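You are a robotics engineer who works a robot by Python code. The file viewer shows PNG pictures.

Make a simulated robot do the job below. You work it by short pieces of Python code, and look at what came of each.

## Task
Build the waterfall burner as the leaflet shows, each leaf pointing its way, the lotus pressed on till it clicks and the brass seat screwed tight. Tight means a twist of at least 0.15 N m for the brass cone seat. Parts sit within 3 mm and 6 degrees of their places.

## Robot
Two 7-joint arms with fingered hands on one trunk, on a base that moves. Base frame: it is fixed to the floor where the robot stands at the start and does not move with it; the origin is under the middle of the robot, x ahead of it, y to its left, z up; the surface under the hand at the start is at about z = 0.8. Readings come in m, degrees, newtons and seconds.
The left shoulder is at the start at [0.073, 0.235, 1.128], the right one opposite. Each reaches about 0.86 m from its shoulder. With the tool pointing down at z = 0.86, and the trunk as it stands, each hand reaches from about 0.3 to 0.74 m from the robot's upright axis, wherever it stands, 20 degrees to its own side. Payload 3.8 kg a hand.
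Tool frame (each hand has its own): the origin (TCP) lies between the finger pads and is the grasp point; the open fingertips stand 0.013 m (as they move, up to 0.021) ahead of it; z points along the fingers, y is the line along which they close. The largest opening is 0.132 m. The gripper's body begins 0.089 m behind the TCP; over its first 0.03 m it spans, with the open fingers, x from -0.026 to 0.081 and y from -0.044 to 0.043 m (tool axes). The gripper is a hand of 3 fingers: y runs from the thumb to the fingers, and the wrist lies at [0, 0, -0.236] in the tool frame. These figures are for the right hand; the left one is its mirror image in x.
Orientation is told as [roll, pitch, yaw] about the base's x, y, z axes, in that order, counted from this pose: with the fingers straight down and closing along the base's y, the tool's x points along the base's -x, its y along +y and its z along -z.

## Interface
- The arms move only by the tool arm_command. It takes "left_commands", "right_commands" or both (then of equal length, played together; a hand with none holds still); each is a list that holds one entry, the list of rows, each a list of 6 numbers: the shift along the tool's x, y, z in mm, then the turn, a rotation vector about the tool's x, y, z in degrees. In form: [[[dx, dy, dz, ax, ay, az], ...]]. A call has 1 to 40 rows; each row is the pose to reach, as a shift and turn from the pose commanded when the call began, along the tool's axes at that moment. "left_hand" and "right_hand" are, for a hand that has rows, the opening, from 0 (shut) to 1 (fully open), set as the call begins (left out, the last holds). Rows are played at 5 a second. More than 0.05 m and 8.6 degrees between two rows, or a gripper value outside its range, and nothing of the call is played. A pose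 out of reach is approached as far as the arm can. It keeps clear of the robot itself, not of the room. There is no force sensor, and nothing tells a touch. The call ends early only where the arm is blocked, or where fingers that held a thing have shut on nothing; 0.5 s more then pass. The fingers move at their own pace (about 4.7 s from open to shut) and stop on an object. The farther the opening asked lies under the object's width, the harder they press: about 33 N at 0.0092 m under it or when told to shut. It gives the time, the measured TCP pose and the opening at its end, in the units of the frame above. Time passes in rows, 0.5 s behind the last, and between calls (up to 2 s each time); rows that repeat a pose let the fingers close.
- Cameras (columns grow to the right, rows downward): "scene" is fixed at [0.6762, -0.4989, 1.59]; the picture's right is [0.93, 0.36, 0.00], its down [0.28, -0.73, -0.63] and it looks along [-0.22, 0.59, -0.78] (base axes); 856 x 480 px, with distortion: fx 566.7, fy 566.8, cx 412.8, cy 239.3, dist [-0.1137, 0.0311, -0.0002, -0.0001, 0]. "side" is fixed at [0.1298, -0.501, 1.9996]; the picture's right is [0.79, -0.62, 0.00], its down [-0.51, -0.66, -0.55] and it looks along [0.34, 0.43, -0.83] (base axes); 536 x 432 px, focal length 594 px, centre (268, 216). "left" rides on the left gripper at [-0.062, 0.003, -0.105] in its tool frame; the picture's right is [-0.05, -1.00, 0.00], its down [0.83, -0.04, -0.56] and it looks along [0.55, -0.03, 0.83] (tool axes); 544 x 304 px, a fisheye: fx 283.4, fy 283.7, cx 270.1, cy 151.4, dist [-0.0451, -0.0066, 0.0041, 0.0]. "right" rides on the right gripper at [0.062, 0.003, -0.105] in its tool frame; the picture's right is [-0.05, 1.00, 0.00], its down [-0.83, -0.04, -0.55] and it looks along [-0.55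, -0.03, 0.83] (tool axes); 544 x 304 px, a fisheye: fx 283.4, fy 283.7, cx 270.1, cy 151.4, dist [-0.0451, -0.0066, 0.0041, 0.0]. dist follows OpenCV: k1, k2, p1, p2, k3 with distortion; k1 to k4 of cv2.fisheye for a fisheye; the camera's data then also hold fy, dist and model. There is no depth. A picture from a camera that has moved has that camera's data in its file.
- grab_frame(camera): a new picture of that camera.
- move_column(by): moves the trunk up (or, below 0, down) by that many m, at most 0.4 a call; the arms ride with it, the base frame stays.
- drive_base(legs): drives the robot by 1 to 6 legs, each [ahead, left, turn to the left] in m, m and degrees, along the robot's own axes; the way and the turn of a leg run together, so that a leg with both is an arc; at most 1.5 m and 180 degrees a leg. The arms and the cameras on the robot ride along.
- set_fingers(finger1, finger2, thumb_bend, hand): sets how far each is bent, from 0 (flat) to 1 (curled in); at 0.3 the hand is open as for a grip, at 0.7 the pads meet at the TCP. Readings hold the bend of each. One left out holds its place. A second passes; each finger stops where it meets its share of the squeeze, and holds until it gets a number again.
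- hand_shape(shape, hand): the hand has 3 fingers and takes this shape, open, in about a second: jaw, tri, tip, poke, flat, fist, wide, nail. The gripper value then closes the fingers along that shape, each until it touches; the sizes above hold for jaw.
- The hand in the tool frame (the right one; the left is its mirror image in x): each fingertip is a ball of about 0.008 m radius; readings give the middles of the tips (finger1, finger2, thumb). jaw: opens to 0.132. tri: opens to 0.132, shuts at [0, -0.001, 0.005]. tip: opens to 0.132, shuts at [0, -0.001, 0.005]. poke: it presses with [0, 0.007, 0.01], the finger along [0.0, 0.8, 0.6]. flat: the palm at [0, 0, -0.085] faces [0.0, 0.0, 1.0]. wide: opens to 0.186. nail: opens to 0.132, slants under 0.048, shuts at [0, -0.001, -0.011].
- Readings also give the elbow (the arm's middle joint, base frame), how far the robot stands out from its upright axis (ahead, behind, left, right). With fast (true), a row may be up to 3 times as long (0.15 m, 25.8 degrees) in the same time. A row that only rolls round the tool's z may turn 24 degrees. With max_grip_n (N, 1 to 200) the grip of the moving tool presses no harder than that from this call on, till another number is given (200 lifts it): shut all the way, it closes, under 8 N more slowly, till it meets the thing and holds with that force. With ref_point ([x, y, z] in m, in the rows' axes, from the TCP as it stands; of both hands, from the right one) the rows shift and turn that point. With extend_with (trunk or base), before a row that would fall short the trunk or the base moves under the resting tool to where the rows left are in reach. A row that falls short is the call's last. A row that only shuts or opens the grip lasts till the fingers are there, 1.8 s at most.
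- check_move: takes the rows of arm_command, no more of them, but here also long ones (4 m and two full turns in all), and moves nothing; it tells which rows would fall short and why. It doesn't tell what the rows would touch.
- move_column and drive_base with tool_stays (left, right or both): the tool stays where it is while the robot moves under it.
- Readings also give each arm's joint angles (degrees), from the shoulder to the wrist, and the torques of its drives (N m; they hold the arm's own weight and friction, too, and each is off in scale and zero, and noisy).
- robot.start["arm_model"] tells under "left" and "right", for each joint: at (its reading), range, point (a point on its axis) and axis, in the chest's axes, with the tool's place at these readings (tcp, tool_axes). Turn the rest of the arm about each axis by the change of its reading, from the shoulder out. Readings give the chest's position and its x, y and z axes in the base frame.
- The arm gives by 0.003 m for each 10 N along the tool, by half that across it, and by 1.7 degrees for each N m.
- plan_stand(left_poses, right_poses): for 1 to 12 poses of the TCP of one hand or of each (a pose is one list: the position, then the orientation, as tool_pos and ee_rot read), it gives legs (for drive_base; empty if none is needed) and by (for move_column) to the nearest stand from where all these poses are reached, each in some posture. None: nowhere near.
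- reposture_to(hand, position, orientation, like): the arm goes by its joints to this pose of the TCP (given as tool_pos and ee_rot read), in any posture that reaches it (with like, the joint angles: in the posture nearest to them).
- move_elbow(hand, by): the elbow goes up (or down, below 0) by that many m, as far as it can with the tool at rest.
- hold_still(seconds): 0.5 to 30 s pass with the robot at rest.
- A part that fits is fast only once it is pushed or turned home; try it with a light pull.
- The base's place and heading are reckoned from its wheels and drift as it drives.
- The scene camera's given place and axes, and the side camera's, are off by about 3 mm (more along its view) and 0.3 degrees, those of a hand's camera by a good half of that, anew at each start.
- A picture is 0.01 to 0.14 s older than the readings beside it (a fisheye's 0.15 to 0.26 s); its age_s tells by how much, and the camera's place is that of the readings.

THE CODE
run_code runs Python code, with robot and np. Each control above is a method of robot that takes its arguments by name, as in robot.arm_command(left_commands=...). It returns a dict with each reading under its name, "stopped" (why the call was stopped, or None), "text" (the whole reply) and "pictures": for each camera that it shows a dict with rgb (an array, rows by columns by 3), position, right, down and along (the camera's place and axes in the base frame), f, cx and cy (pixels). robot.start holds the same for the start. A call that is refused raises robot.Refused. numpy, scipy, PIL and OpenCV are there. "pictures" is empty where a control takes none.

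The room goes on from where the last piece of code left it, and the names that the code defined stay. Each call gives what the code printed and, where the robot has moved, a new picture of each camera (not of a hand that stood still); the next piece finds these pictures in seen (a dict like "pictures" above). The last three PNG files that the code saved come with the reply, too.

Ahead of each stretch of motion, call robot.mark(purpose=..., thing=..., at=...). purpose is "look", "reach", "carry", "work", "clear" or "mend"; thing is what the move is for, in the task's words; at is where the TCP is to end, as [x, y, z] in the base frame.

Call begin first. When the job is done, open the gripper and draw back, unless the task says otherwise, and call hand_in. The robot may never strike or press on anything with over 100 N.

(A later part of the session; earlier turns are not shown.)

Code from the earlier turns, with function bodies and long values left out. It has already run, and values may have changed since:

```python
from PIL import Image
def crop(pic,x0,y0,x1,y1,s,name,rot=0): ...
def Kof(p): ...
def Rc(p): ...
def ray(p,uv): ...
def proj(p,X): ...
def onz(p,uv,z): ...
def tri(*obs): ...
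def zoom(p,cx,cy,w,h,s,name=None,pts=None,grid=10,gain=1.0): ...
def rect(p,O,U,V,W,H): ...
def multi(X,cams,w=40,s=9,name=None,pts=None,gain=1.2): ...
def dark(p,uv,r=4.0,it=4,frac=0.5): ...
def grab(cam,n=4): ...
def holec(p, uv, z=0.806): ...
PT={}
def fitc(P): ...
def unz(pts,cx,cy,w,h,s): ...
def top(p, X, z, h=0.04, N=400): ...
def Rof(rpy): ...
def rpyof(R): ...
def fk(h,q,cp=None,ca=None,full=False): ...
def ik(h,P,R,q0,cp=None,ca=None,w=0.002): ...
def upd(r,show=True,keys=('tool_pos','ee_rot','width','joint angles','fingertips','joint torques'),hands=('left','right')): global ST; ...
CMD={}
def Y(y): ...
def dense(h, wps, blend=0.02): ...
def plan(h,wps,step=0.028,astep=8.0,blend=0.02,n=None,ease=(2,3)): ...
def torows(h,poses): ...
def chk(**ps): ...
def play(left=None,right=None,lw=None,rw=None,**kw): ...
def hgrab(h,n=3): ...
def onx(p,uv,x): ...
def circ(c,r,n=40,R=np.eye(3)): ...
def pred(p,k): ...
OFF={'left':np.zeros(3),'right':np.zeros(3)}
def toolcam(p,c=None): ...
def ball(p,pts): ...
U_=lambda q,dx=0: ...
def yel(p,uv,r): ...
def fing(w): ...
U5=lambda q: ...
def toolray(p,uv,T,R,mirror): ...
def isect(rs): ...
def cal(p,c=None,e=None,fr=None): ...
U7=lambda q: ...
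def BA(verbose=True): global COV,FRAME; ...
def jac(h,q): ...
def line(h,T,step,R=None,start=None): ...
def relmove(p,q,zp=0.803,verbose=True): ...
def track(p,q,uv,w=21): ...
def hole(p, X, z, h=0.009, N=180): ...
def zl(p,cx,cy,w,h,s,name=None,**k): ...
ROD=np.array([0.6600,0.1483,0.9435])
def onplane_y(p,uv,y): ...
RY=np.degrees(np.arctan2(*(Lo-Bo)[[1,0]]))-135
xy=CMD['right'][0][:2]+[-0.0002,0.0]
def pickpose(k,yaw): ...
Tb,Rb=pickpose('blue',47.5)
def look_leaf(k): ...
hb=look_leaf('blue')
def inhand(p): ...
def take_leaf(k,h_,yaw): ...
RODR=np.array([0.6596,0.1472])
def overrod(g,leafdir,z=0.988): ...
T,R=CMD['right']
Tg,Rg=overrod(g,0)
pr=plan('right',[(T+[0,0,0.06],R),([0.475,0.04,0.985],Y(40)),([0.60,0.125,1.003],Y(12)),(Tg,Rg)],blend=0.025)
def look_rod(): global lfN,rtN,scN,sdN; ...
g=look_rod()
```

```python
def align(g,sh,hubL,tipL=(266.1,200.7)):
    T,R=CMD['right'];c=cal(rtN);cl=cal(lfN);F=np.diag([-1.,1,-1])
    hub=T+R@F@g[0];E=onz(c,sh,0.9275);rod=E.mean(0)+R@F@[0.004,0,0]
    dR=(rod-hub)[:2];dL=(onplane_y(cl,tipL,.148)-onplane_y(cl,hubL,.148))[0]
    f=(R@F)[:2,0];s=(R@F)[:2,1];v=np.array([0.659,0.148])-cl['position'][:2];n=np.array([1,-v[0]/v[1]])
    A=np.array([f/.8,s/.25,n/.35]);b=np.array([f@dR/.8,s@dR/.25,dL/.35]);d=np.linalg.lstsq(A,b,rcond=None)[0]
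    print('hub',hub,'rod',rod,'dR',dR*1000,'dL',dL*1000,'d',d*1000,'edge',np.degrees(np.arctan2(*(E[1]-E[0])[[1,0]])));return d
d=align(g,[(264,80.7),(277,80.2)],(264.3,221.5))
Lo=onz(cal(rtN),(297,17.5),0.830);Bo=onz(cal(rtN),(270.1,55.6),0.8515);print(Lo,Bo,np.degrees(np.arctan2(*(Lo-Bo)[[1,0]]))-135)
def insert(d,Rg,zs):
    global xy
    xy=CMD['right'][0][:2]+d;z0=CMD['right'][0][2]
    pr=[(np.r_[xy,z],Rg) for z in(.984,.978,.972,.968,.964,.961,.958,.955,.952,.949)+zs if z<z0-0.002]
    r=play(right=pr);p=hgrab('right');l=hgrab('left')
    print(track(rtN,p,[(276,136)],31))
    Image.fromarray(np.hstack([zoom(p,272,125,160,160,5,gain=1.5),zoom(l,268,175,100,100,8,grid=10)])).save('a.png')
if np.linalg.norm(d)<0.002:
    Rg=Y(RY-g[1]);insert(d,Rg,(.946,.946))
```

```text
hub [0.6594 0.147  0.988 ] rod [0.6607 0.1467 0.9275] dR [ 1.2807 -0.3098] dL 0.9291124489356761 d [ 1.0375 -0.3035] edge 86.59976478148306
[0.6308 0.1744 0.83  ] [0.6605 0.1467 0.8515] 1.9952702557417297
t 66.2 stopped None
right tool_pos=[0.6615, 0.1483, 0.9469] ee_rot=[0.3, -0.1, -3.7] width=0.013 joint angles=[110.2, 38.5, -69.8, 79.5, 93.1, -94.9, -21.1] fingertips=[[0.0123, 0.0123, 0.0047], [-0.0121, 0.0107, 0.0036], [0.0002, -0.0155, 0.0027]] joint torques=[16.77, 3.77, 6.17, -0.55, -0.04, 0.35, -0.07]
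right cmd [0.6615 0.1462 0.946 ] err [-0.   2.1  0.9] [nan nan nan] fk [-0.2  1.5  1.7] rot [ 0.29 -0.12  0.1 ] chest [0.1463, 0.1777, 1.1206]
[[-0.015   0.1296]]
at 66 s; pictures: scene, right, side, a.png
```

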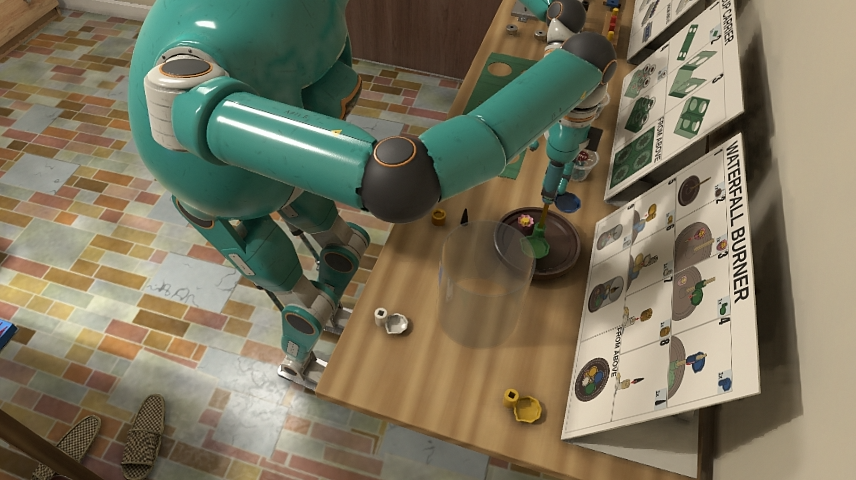

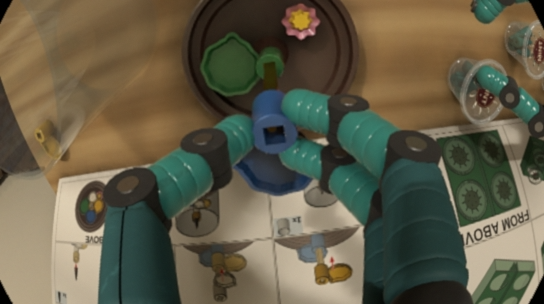

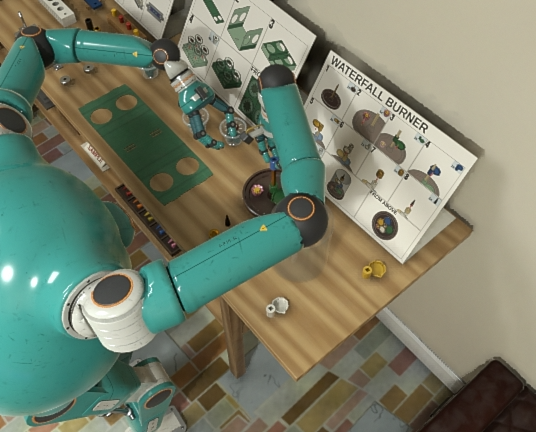

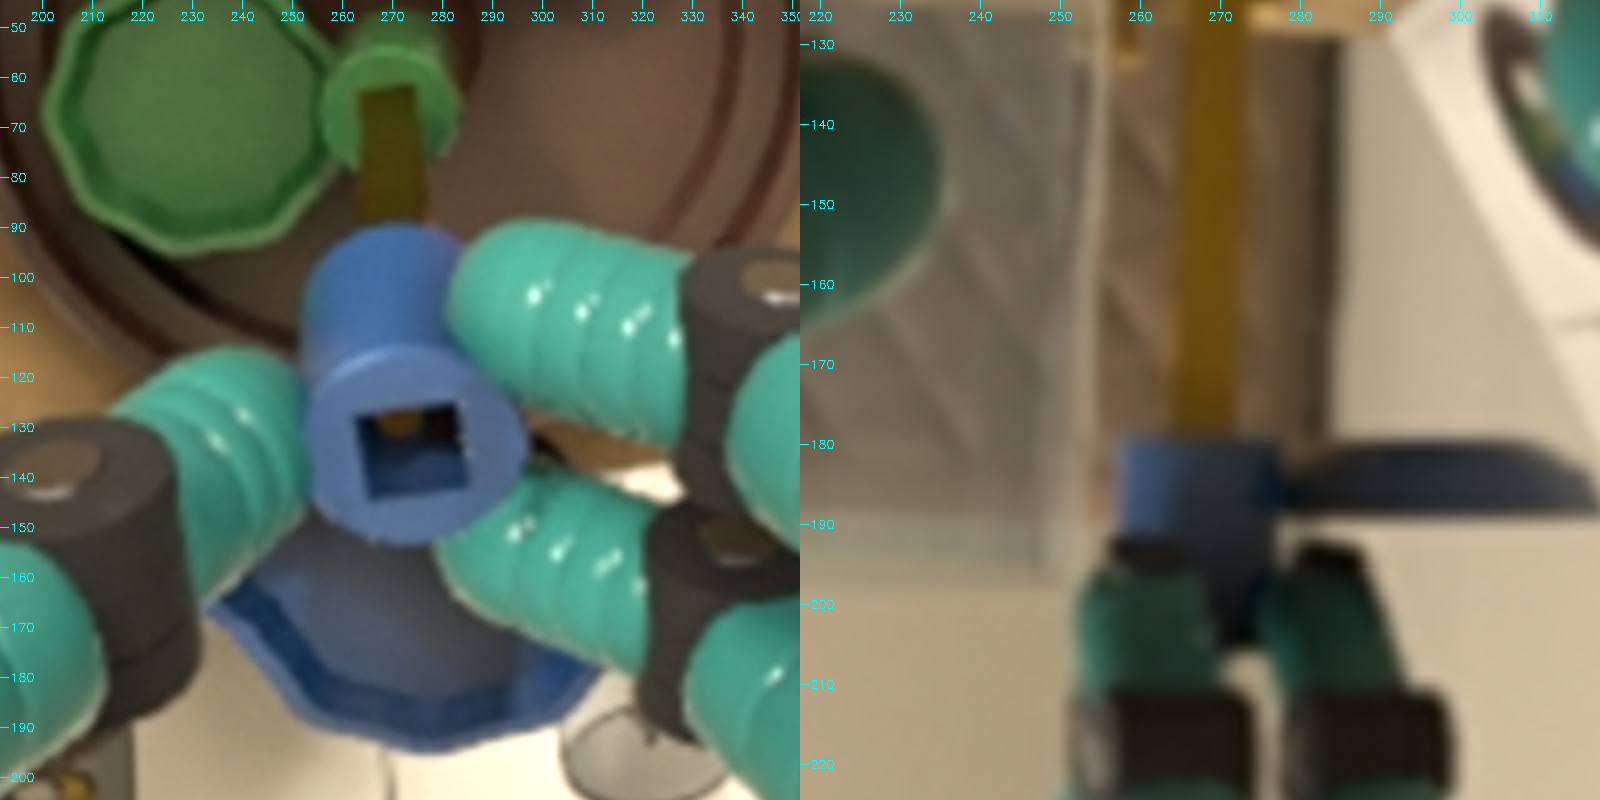

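```python
def lower(k,z):
    Rg=CMD['right'][1]
    pr=plan('right',[(np.r_[xy,z],Rg)],step=0.009);r=play(right=pr)
    robot.mark(purpose='clear',thing=k+' leaf',at=[*xy.tolist(),0.975])
    r=play(right=[pr[-1]],rw=0.031/0.132)
    l=hgrab('left');zoom(l,268,140,150,150,6,'b.png',grid=10,gain=1.6)
lower('blue',0.877)
Rg=CMD['right'][1];Tb,Rb=pickpose('yellow',-10)
pr=plan('right',[(np.r_[xy,0.985],Rg),([0.685,0.02,0.998],Y(-6)),([0.694,-0.135,0.975],Rb),(Tb+[0,0,0.08],Rb),(Tb+[0,0,0.03],Rb)],blend=0.018);pr.append(pr[-1])
chk(right=pr);print(np.array([np.r_[p,rpyof(R_)[2]] for p,R_ in pr]))
```

```text
t 68.8 stopped None
right tool_pos=[0.6621, 0.1483, 0.8809] ee_rot=[0.3, -0.3, -3.7] width=0.0132 joint angles=[104.5, 37.3, -73.0, 80.6, 88.6, -88.8, -20.7] fingertips=[[0.0123, 0.0123, 0.0047], [-0.0114, 0.0091, 0.0047], [-0.0009, -0.0158, 0.0032]] joint torques=[14.91, 3.7, 4.69, 0.47, 0.05, 0.32, 0.04]
right cmd [0.6615 0.1462 0.877 ] err [0.6 2.1 3.9] [nan nan nan] fk [-1.   1.   1.6] rot [ 0.28 -0.32  0.1 ] chest [0.1451, 0.1782, 1.1212]
t 70.3 stopped None
right tool_pos=[0.662, 0.1481, 0.879] ee_rot=[0.0, 0.2, -3.6] width=0.033 joint angles=[104.4, 37.1, -73.1, 80.0, 88.8, -89.0, -21.0] fingertips=[[0.0117, 0.0226, 0.0054], [-0.0119, 0.0258, 0.0054], [0.0002, -0.0236, 0.004]] joint torques=[17.67, 2.96, 6.6, 0.25, 0.12, 0.07, -0.08]
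right cmd [0.6615 0.1462 0.877 ] err [0.5 1.9 2. ] [nan nan nan] fk [-0.7 -0.1 -0.3] rot [0.01 0.2  0.2 ] chest [0.1455, 0.1783, 1.1211]
{'right': 22} every row is in reach
right fingertips at the last pose, as now bent (base frame): [[0.685, -0.126, 0.851], [0.71, -0.128, 0.851], [0.689, -0.175, 0.852]]
[[  0.6615   0.1462   0.8861  -3.7978]
 [  0.6615   0.1462   0.9044  -3.7978]
 [  0.6615   0.1462   0.9318  -3.7978]
 [  0.6615   0.1462   0.9592  -3.7979]
 [  0.6628   0.1394   0.9842  -3.9165]
 [  0.6677   0.1128   0.9884  -4.3795]
 [  0.6727   0.086    0.9912  -4.8475]
 [  0.6777   0.0592   0.994   -5.3154]
 [  0.6827   0.0324   0.9966  -5.7863]
 [  0.6858   0.0053   0.9958  -6.3815]
 [  0.6874  -0.0218   0.9918  -7.0786]
 [  0.689   -0.0489   0.9878  -7.7771]
 [  0.6906  -0.0759   0.9838  -8.4756]
 [  0.6921  -0.103    0.9797  -9.1741]
 [  0.6936  -0.1296   0.974   -9.8491]
 [  0.6936  -0.1411   0.9499  -9.9999]
 [  0.6931  -0.1476   0.9233 -10.    ]
 [  0.6928  -0.1519   0.8963 -10.    ]
 [  0.6928  -0.1521   0.8758 -10.    ]
 [  0.6928  -0.1521   0.8621 -10.    ]
 [  0.6928  -0.1521   0.8552 -10.    ]
 [  0.6928  -0.1521   0.8552 -10.    ]]
at 70 s; pictures: scene, right, side, b.png
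```

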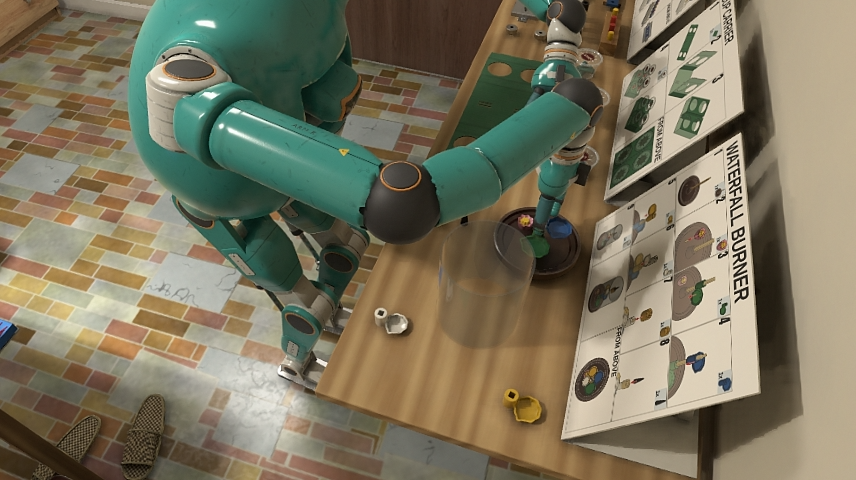

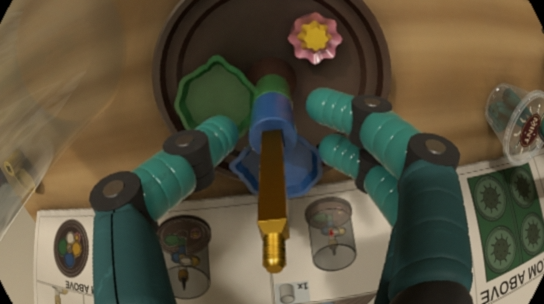

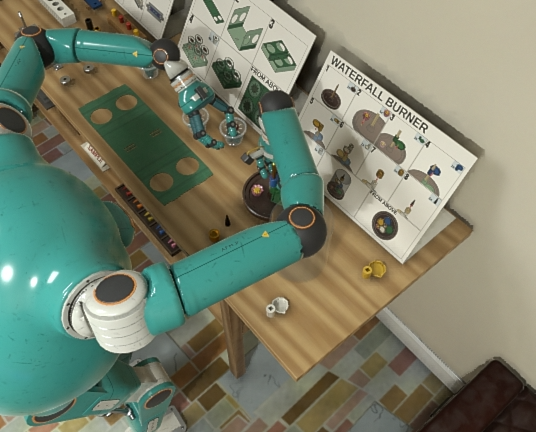

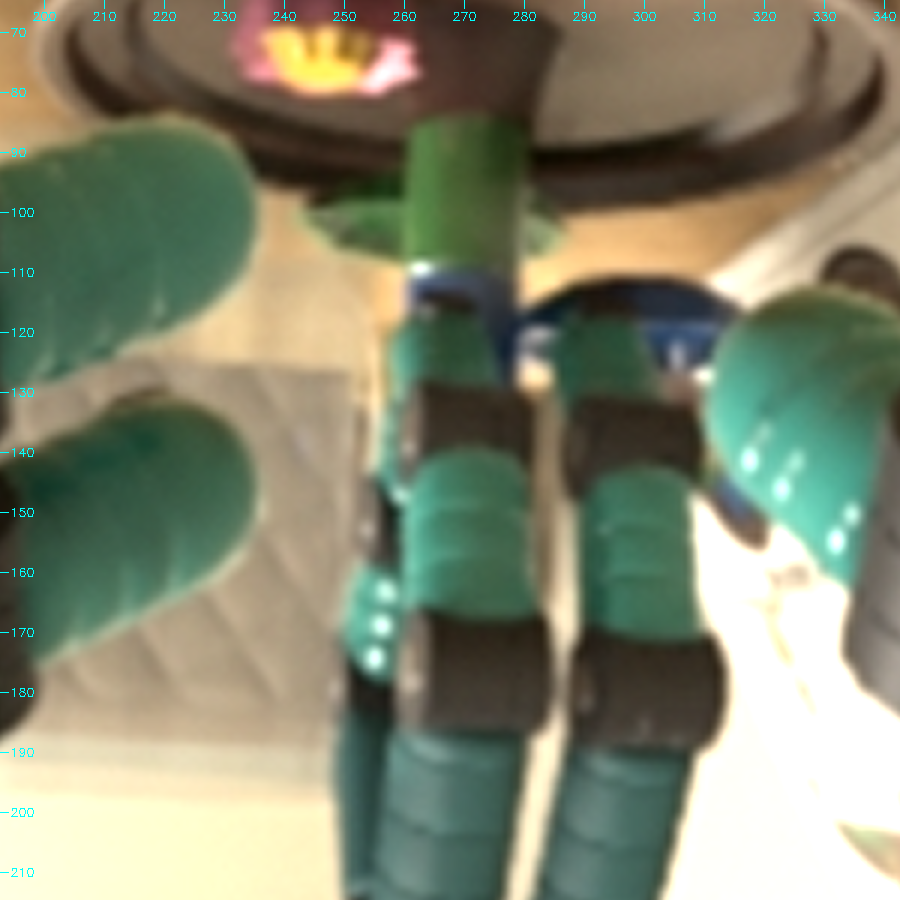

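```python
robot.mark(purpose='reach',thing='yellow leaf',at=Tb.tolist())
r=play(right=pr)
hb=look_leaf('yellow')
l=hgrab('left');zoom(l,268,140,150,150,6,'b.png',grid=10,gain=1.6)
```

```text
t 75.0 stopped None
right tool_pos=[0.6929, -0.1505, 0.8553] ee_rot=[0.1, 0.0, -10.1] width=0.0315 joint angles=[90.6, 69.3, -69.5, 80.6, 91.1, -84.0, -48.2] fingertips=[[0.0117, 0.0226, 0.0054], [-0.0123, 0.0243, 0.0061], [0.0002, -0.0236, 0.004]] joint torques=[14.78, 6.78, 5.61, 0.25, 0.21, 0.01, 0.04]
right cmd [ 0.6928 -0.1521  0.8552] err [0.1 1.6 0.1] [nan nan nan] fk [-1.3  0.7 -1.2] rot [ 0.1  -0.02 -0.1 ] chest [0.1456, 0.1784, 1.1212]
yellow (array([ 0.6928, -0.1502,  0.8252]), np.float64(78.7), array([0.0086, 0.0081])) [ 0.6931 -0.1505  0.8253]
at 75 s; pictures: scene, right, side, a.png, b.png
```

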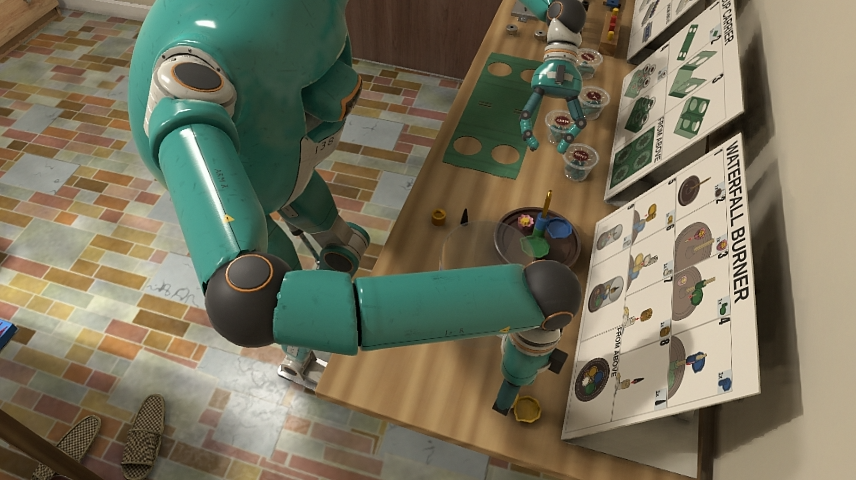

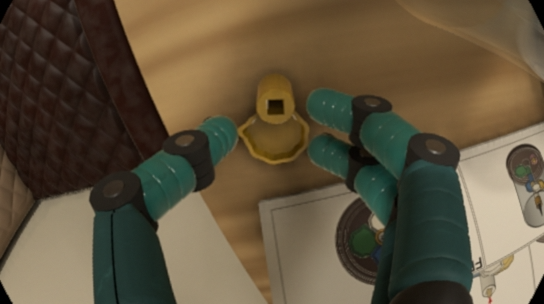

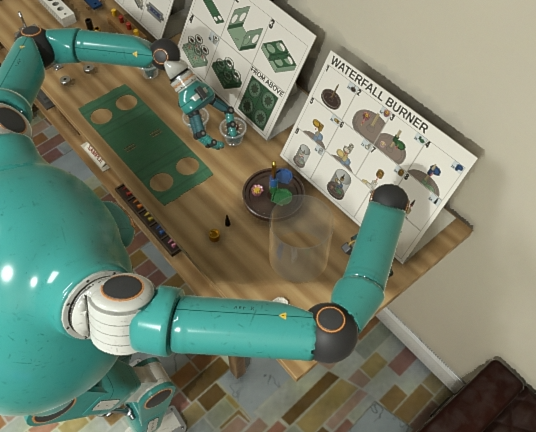

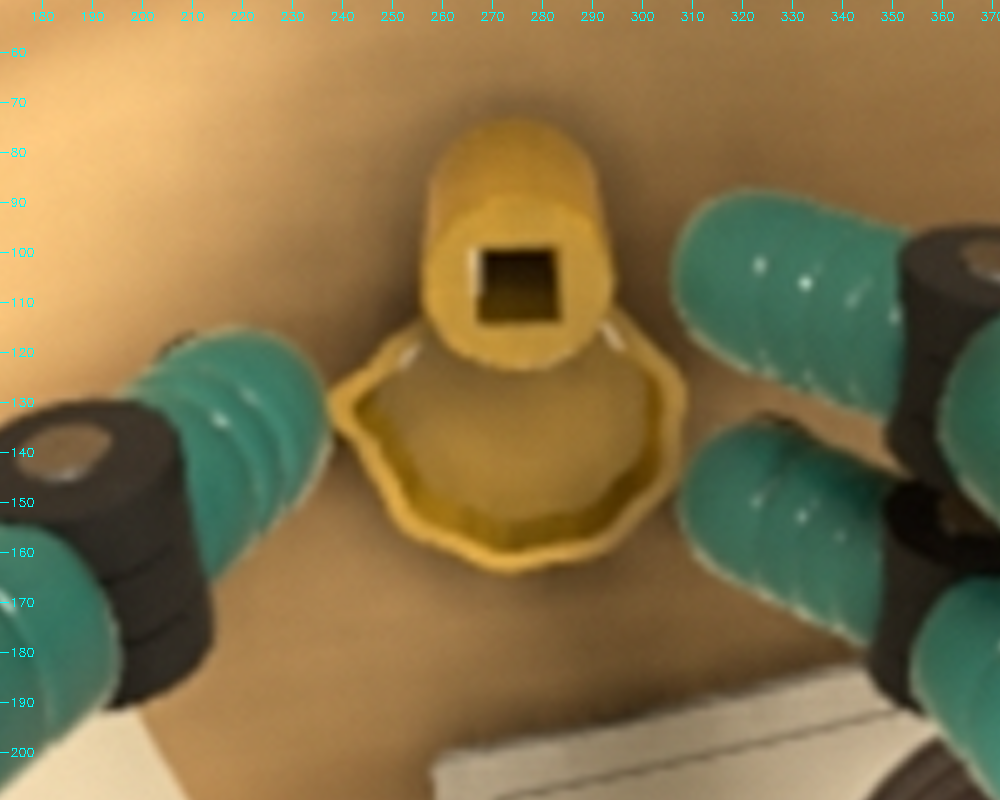

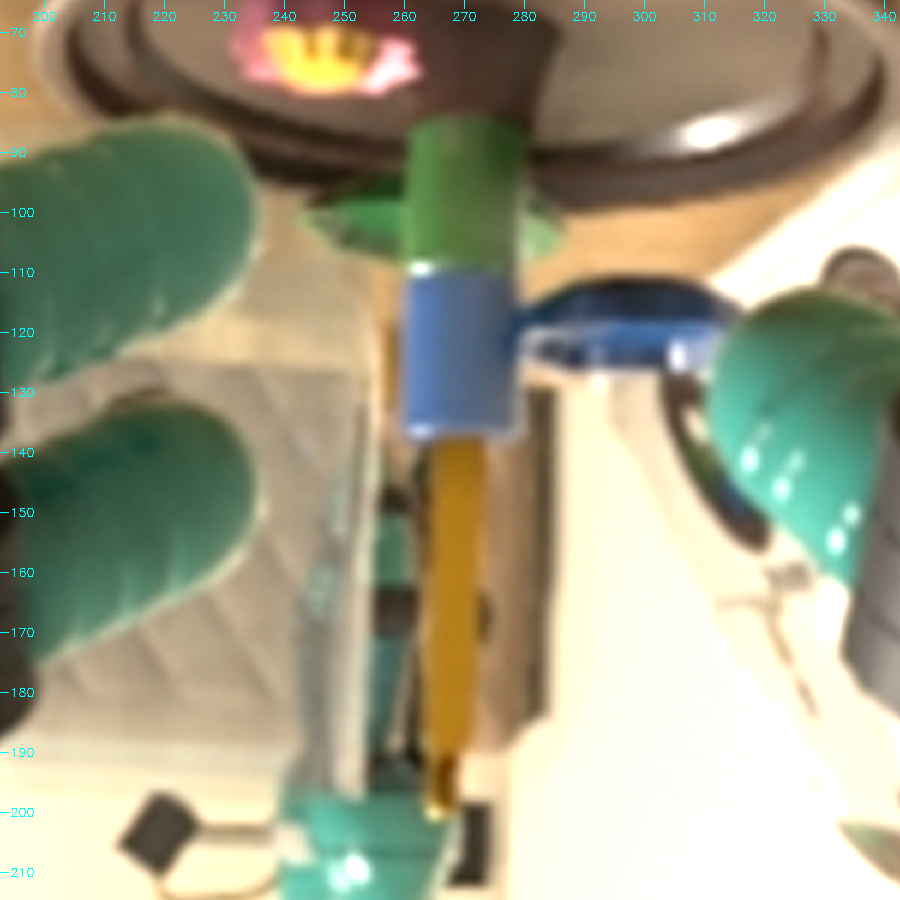

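```python
RY=1.6;RODR=np.array([0.6600,0.1468])
hb=(hb[0]+Y(-11)@np.array([0.0004,0,0]),)+hb[1:]
g=take_leaf('yellow',hb,-11.0)
if g is not None:
    T,R=CMD['right'];Tg,Rg=overrod(g,90)
    pr=plan('right',[(T+[0,0,0.06],R),([0.692,-0.13,0.997],Y(20)),([0.672,0.07,1.006],Y(72)),(Tg,Rg)],blend=0.025);pr.append(pr[-1])
    if 'every row is in reach' in chk(right=pr)['text']:
        robot.mark(purpose='carry',thing='yellow leaf',at=Tg.tolist())
        r=play(right=[(T+[0,0,0.002],R)]+pr);g=look_rod()
```

```text
t 76.8 stopped None
right tool_pos=[0.6919, -0.1498, 0.827] ee_rot=[-0.1, 0.0, -10.9] width=0.0315 joint angles=[87.9, 67.9, -69.9, 80.0, 89.5, -81.2, -47.1] fingertips=[[0.0117, 0.0226, 0.0054], [-0.0123, 0.0243, 0.0061], [0.0002, -0.0236, 0.004]] joint torques=[14.85, 7.26, 5.98, 0.31, 0.26, 0.03, -0.13]
right cmd [ 0.6921 -0.1517  0.8252] err [-0.2  1.9  1.8] [nan nan nan] fk [-1.6  1.6 -0.8] rot [-0.1   0.02  0.1 ] chest [0.1455, 0.1783, 1.1212]
in hand [0.59 0.22 0.  ] turn 1.4 [0.0088 0.0085]
t 78.7 stopped None
right tool_pos=[0.6919, -0.1499, 0.8271] ee_rot=[0.0, 0.0, -11.0] width=0.0124 joint angles=[87.9, 68.0, -69.9, 80.0, 89.5, -81.2, -47.1] fingertips=[[0.0114, 0.0115, 0.0042], [-0.012, 0.0134, 0.0045], [-0.0002, -0.0148, 0.004]] joint torques=[14.27, 6.14, 6.32, 0.43, 0.19, 0.0, -0.01]
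right cmd [ 0.6921 -0.1517  0.8252] err [-0.2  1.8  1.9] [nan nan nan] fk [-1.6  0.6 -0.5] rot [0. 0. 0.] chest [0.1456, 0.1783, 1.1211]
in hand [0.32 1.12 0.  ] turn -1.6 [0.0088 0.0084]
{'right': 20} every row is in reach
right fingertips at the last pose, as now bent (base frame): [[0.651, 0.135, 0.985], [0.648, 0.159, 0.984], [0.677, 0.148, 0.985]]
t 83.4 stopped None
right tool_pos=[0.6615, 0.1476, 0.9888] ee_rot=[0.0, -0.1, 93.1] width=0.0117 joint angles=[112.9, 38.6, -66.5, 78.1, 94.6, -99.8, -118.2] fingertips=[[0.0125, 0.011, 0.0052], [-0.012, 0.0134, 0.0045], [-0.0002, -0.0148, 0.004]] joint torques=[17.54, 4.06, 5.93, 0.38, 0.11, 0.11, -0.03]
right cmd [0.6611 0.1465 0.988 ] err [0.4 1.1 0.8] [nan nan nan] fk [-1.8  0.1  1.4] rot [ 0.1   0.01 -0.1 ] chest [0.1472, 0.178, 1.1194]
in hand [0.39 1.02 0.  ] turn -0.4 [0.0084 0.0084]
at 83 s; pictures: scene, right, side, a.png, b.png
```

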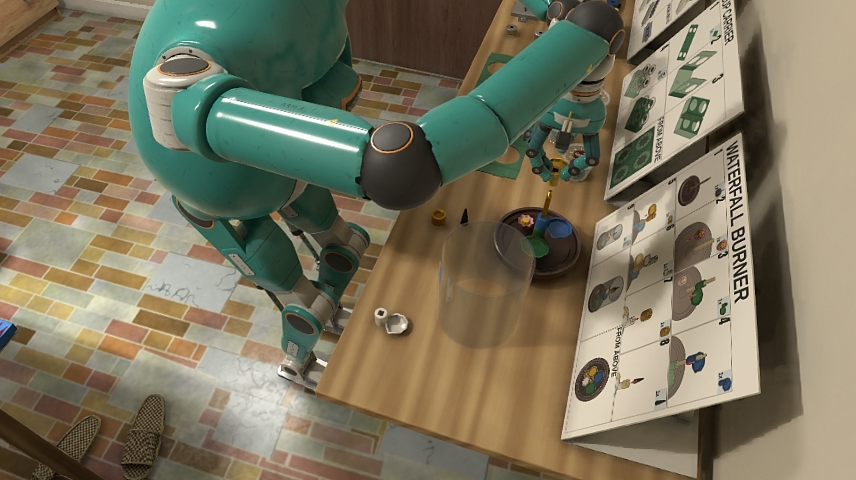

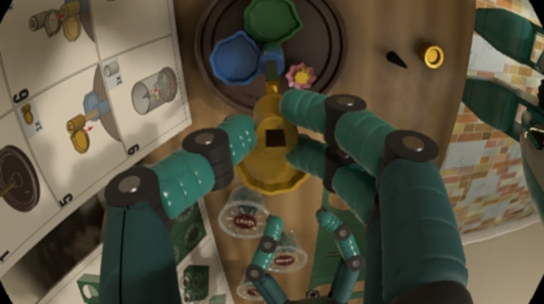

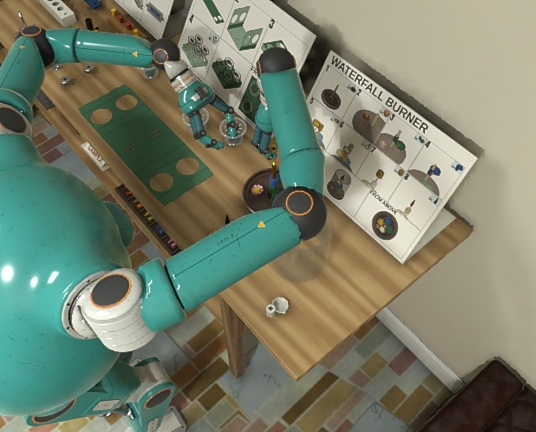

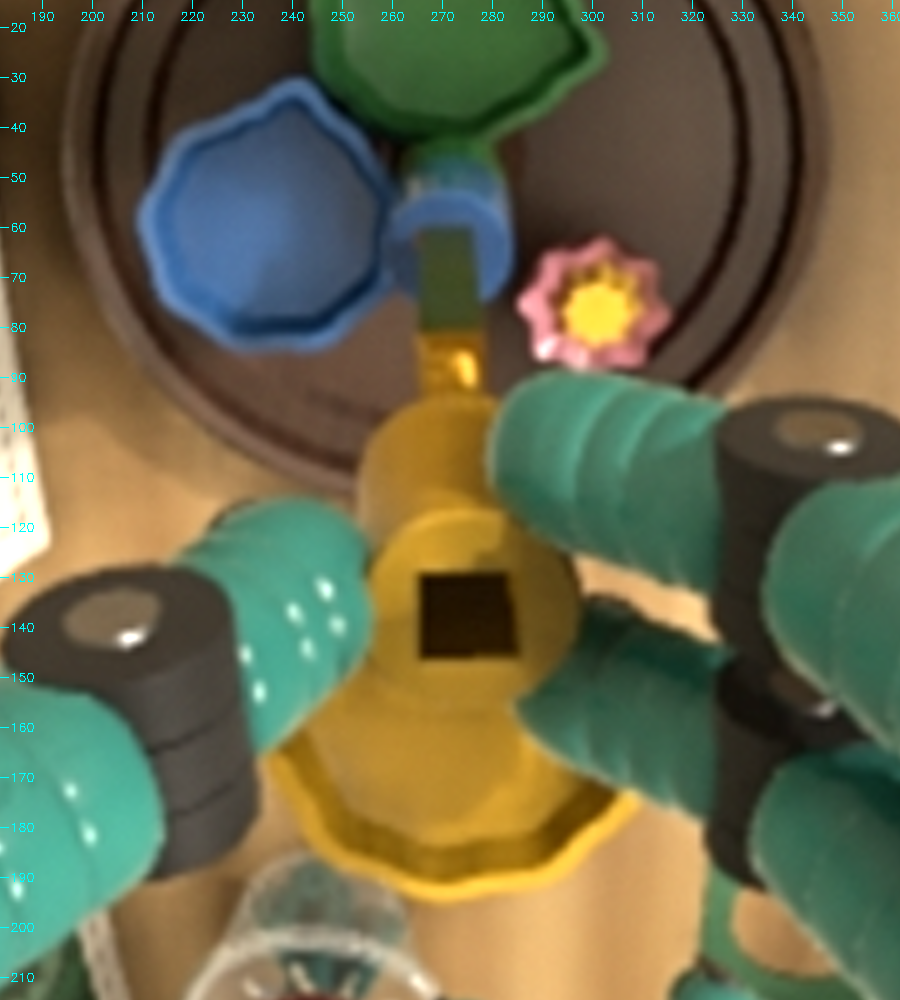

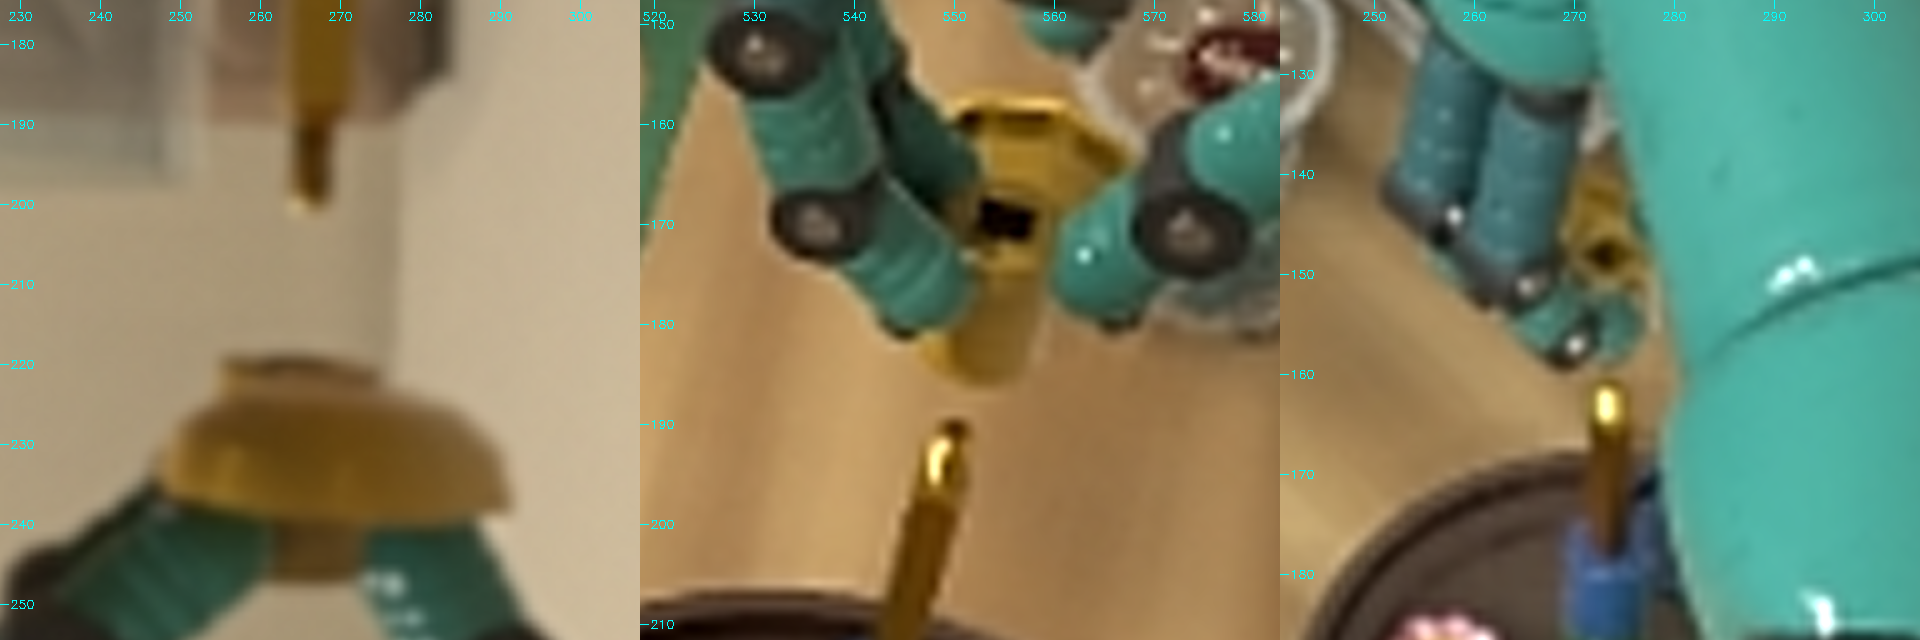

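```python
d=align(g,[(265.2,81),(278.4,81)],(264.9,221.3))
if np.linalg.norm(d)<0.002:
    Rg=Y(90+RY+0.8);insert(d,Rg,(.946,.946))
```

```text
hub [0.6601 0.1469 0.988 ] rod [0.6612 0.1468 0.9275] dR [ 1.0896 -0.1039] dL 0.34142618290733395 d [ 0.8793 -0.4559] edge -179.68806579862107
t 86.1 stopped None
right tool_pos=[0.662, 0.1482, 0.9452] ee_rot=[0.0, -0.1, 92.3] width=0.0117 joint angles=[108.9, 37.9, -67.8, 79.3, 91.5, -96.5, -117.2] fingertips=[[0.0125, 0.011, 0.0052], [-0.0127, 0.0116, 0.0048], [0.0, -0.0142, 0.0028]] joint torques=[16.93, 3.76, 6.66, -0.4, -0.31, 0.3, -0.02]
right cmd [0.662  0.1461 0.946 ] err [-0.   2.1 -0.8] [nan nan nan] fk [-0.7  0.7  0.2] rot [ 0.1  0.  -0.1] chest [0.147, 0.1779, 1.1194]
[[0.2046 0.2156]]
at 86 s; pictures: scene, right, side, a.png
```

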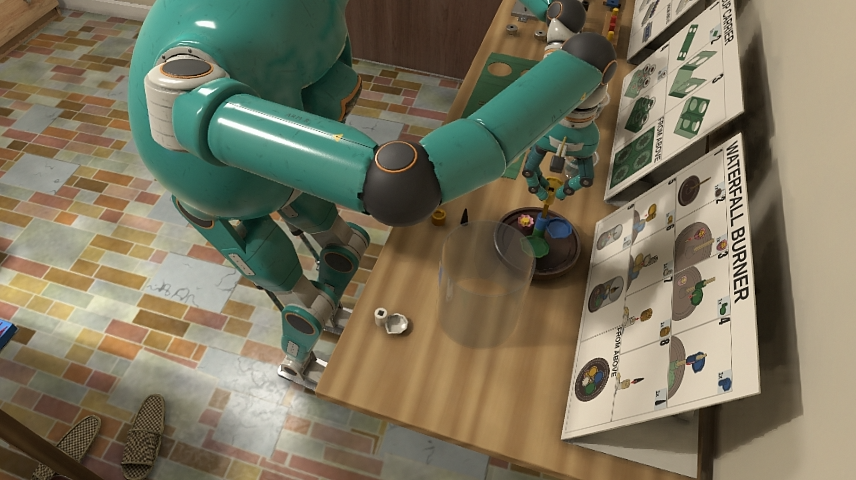

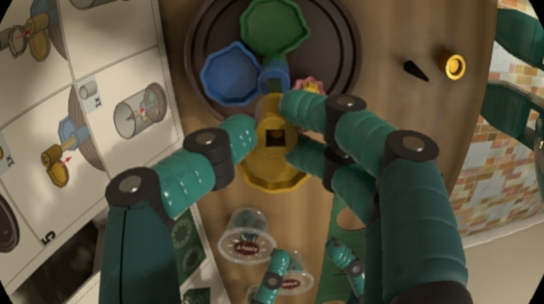

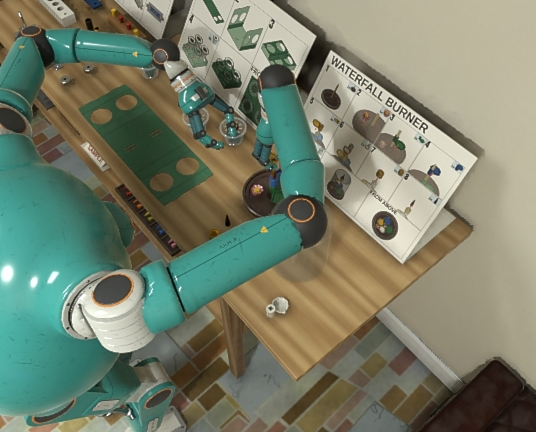

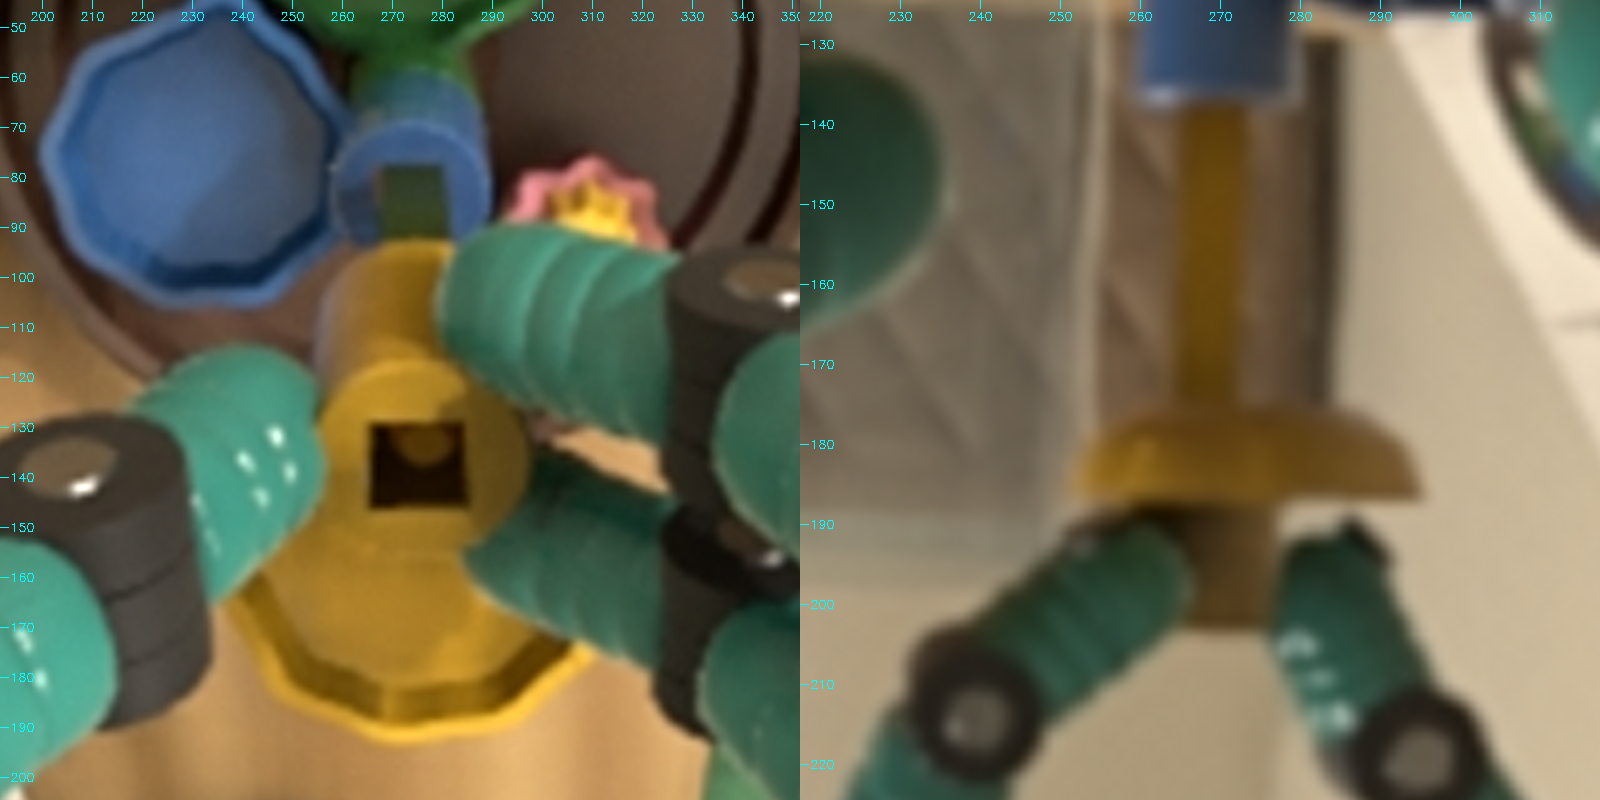

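```python
lower('yellow',0.906)
Rg=CMD['right'][1];Tb,Rb=pickpose('white',0)
pr=plan('right',[(np.r_[xy,0.985],Rg),([0.56,0.06,0.998],Y(52)),([0.47,-0.07,0.97],Y(8)),(Tb+[0,0,0.08],Rb),(Tb+[0,0,0.03],Rb)],blend=0.018);pr.append(pr[-1])
chk(right=pr);print(np.array([np.r_[p,rpyof(R_)[2]] for p,R_ in pr]))
```

```text
t 87.8 stopped None
right tool_pos=[0.6631, 0.1474, 0.9085] ee_rot=[-0.1, -0.1, 92.3] width=0.0118 joint angles=[106.2, 37.7, -70.2, 80.3, 89.6, -92.6, -116.9] fingertips=[[0.0125, 0.011, 0.0052], [-0.0127, 0.0116, 0.0048], [0.0, -0.0142, 0.0028]] joint torques=[16.01, 4.34, 5.7, -0.24, -0.09, 0.16, 0.05]
right cmd [0.662  0.1461 0.906 ] err [1.1 1.3 2.5] [nan nan nan] fk [-0.4  0.   3.4] rot [ 0.1 -0.1 -0.1] chest [0.1458, 0.1787, 1.1198]
t 89.0 stopped None
right tool_pos=[0.6626, 0.1484, 0.9068] ee_rot=[0.0, -0.1, 92.3] width=0.0314 joint angles=[106.1, 37.7, -70.3, 80.4, 89.6, -92.5, -116.9] fingertips=[[0.0127, 0.0231, 0.005], [-0.012, 0.0239, 0.0054], [0.0, -0.0232, 0.0039]] joint torques=[17.3, 4.22, 5.67, 0.33, 0.19, -0.02, 0.08]
right cmd [0.662  0.1461 0.906 ] err [0.6 2.3 0.8] [nan nan nan] fk [-1.  0.  2.] rot [ 0.1  0.  -0.1] chest [0.146, 0.1787, 1.1197]
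{'right': 22} every row is in reach
right fingertips at the last pose, as now bent (base frame): [[0.453, -0.069, 0.851], [0.477, -0.068, 0.851], [0.465, -0.116, 0.852]]
[[ 0.662   0.1461  0.9148 92.4   ]
 [ 0.662   0.1461  0.9325 92.4   ]
 [ 0.662   0.1461  0.9591 92.3985]
 [ 0.6575  0.1423  0.9837 90.6256]
 [ 0.6385  0.1262  0.988  83.0746]
 [ 0.6193  0.1101  0.9904 75.4956]
 [ 0.6002  0.0939  0.9929 67.9167]
 [ 0.5811  0.0778  0.9953 60.3377]
 [ 0.5622  0.0611  0.9971 52.7587]
 [ 0.5464  0.0403  0.9938 45.3364]
 [ 0.5315  0.0188  0.9891 38.0674]
 [ 0.5166 -0.0026  0.9845 30.7987]
 [ 0.5018 -0.0241  0.9799 23.53  ]
 [ 0.4869 -0.0456  0.9753 16.2613]
 [ 0.4726 -0.0667  0.9686  9.0933]
 [ 0.468  -0.0785  0.9458  5.0137]
 [ 0.4658 -0.0871  0.9208  1.9436]
 [ 0.4646 -0.0924  0.895   0.0693]
 [ 0.4645 -0.0926  0.8751  0.0001]
 [ 0.4645 -0.0926  0.8618 -0.    ]
 [ 0.4645 -0.0926  0.8552  0.    ]
 [ 0.4645 -0.0926  0.8552  0.    ]]
at 89 s; pictures: scene, right, side, b.png
```

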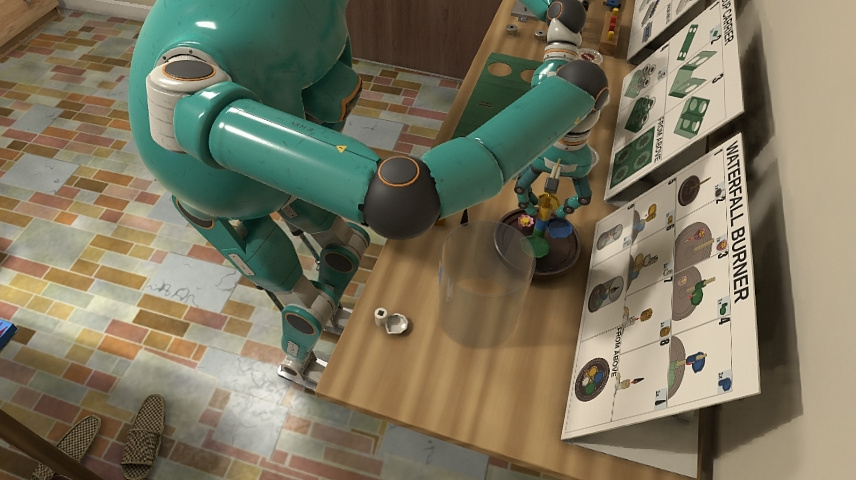

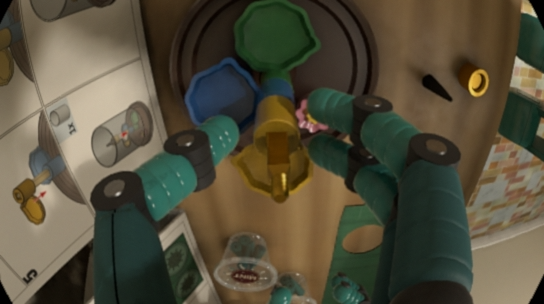

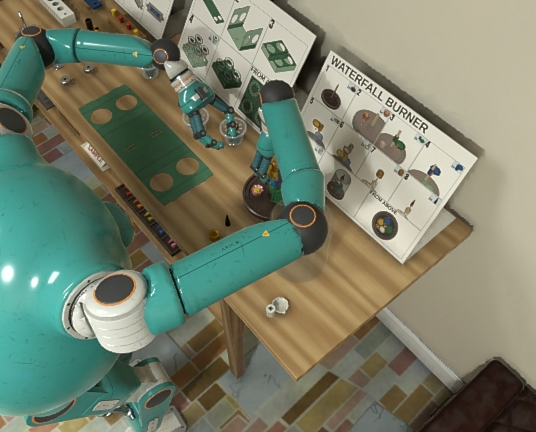

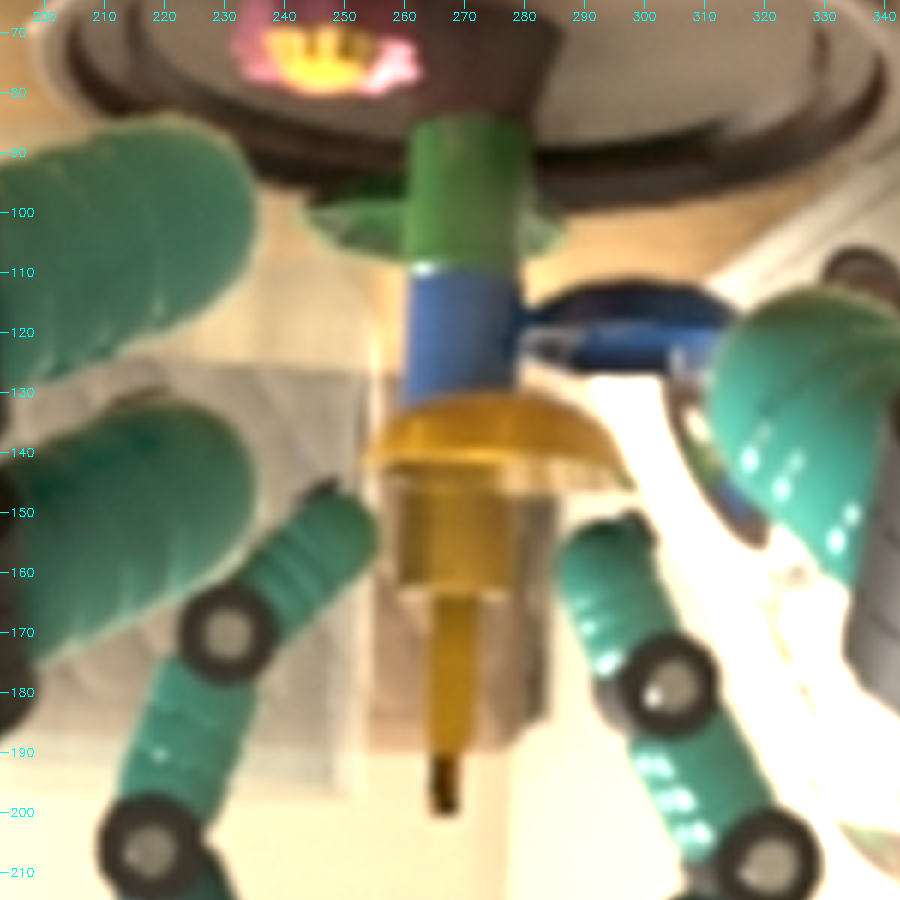

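```python
robot.mark(purpose='reach',thing='white leaf',at=Tb.tolist())
r=play(right=pr)
hb=look_leaf('white')
```

```text
t 93.6 stopped None
right tool_pos=[0.4663, -0.0905, 0.8568] ee_rot=[0.2, 0.0, 0.2] width=0.0323 joint angles=[84.1, 91.4, -69.1, 137.9, 87.9, -77.0, -22.3] fingertips=[[0.0127, 0.0231, 0.005], [-0.012, 0.0239, 0.0054], [0.001, -0.0243, 0.0041]] joint torques=[8.55, 5.87, 4.52, -0.09, 0.23, 0.06, -0.01]
right cmd [ 0.4645 -0.0926  0.8552] err [1.8 2.1 1.6] [nan nan nan] fk [1. 1. 4.] rot [0.2 0.  0.2] chest [0.1462, 0.1788, 1.1193]
white (array([ 0.4621, -0.0918,  0.8252]), np.float64(89.9), array([0.0085, 0.0085])) [ 0.4645 -0.091   0.8256]
at 94 s; pictures: scene, right, side, a.png
```

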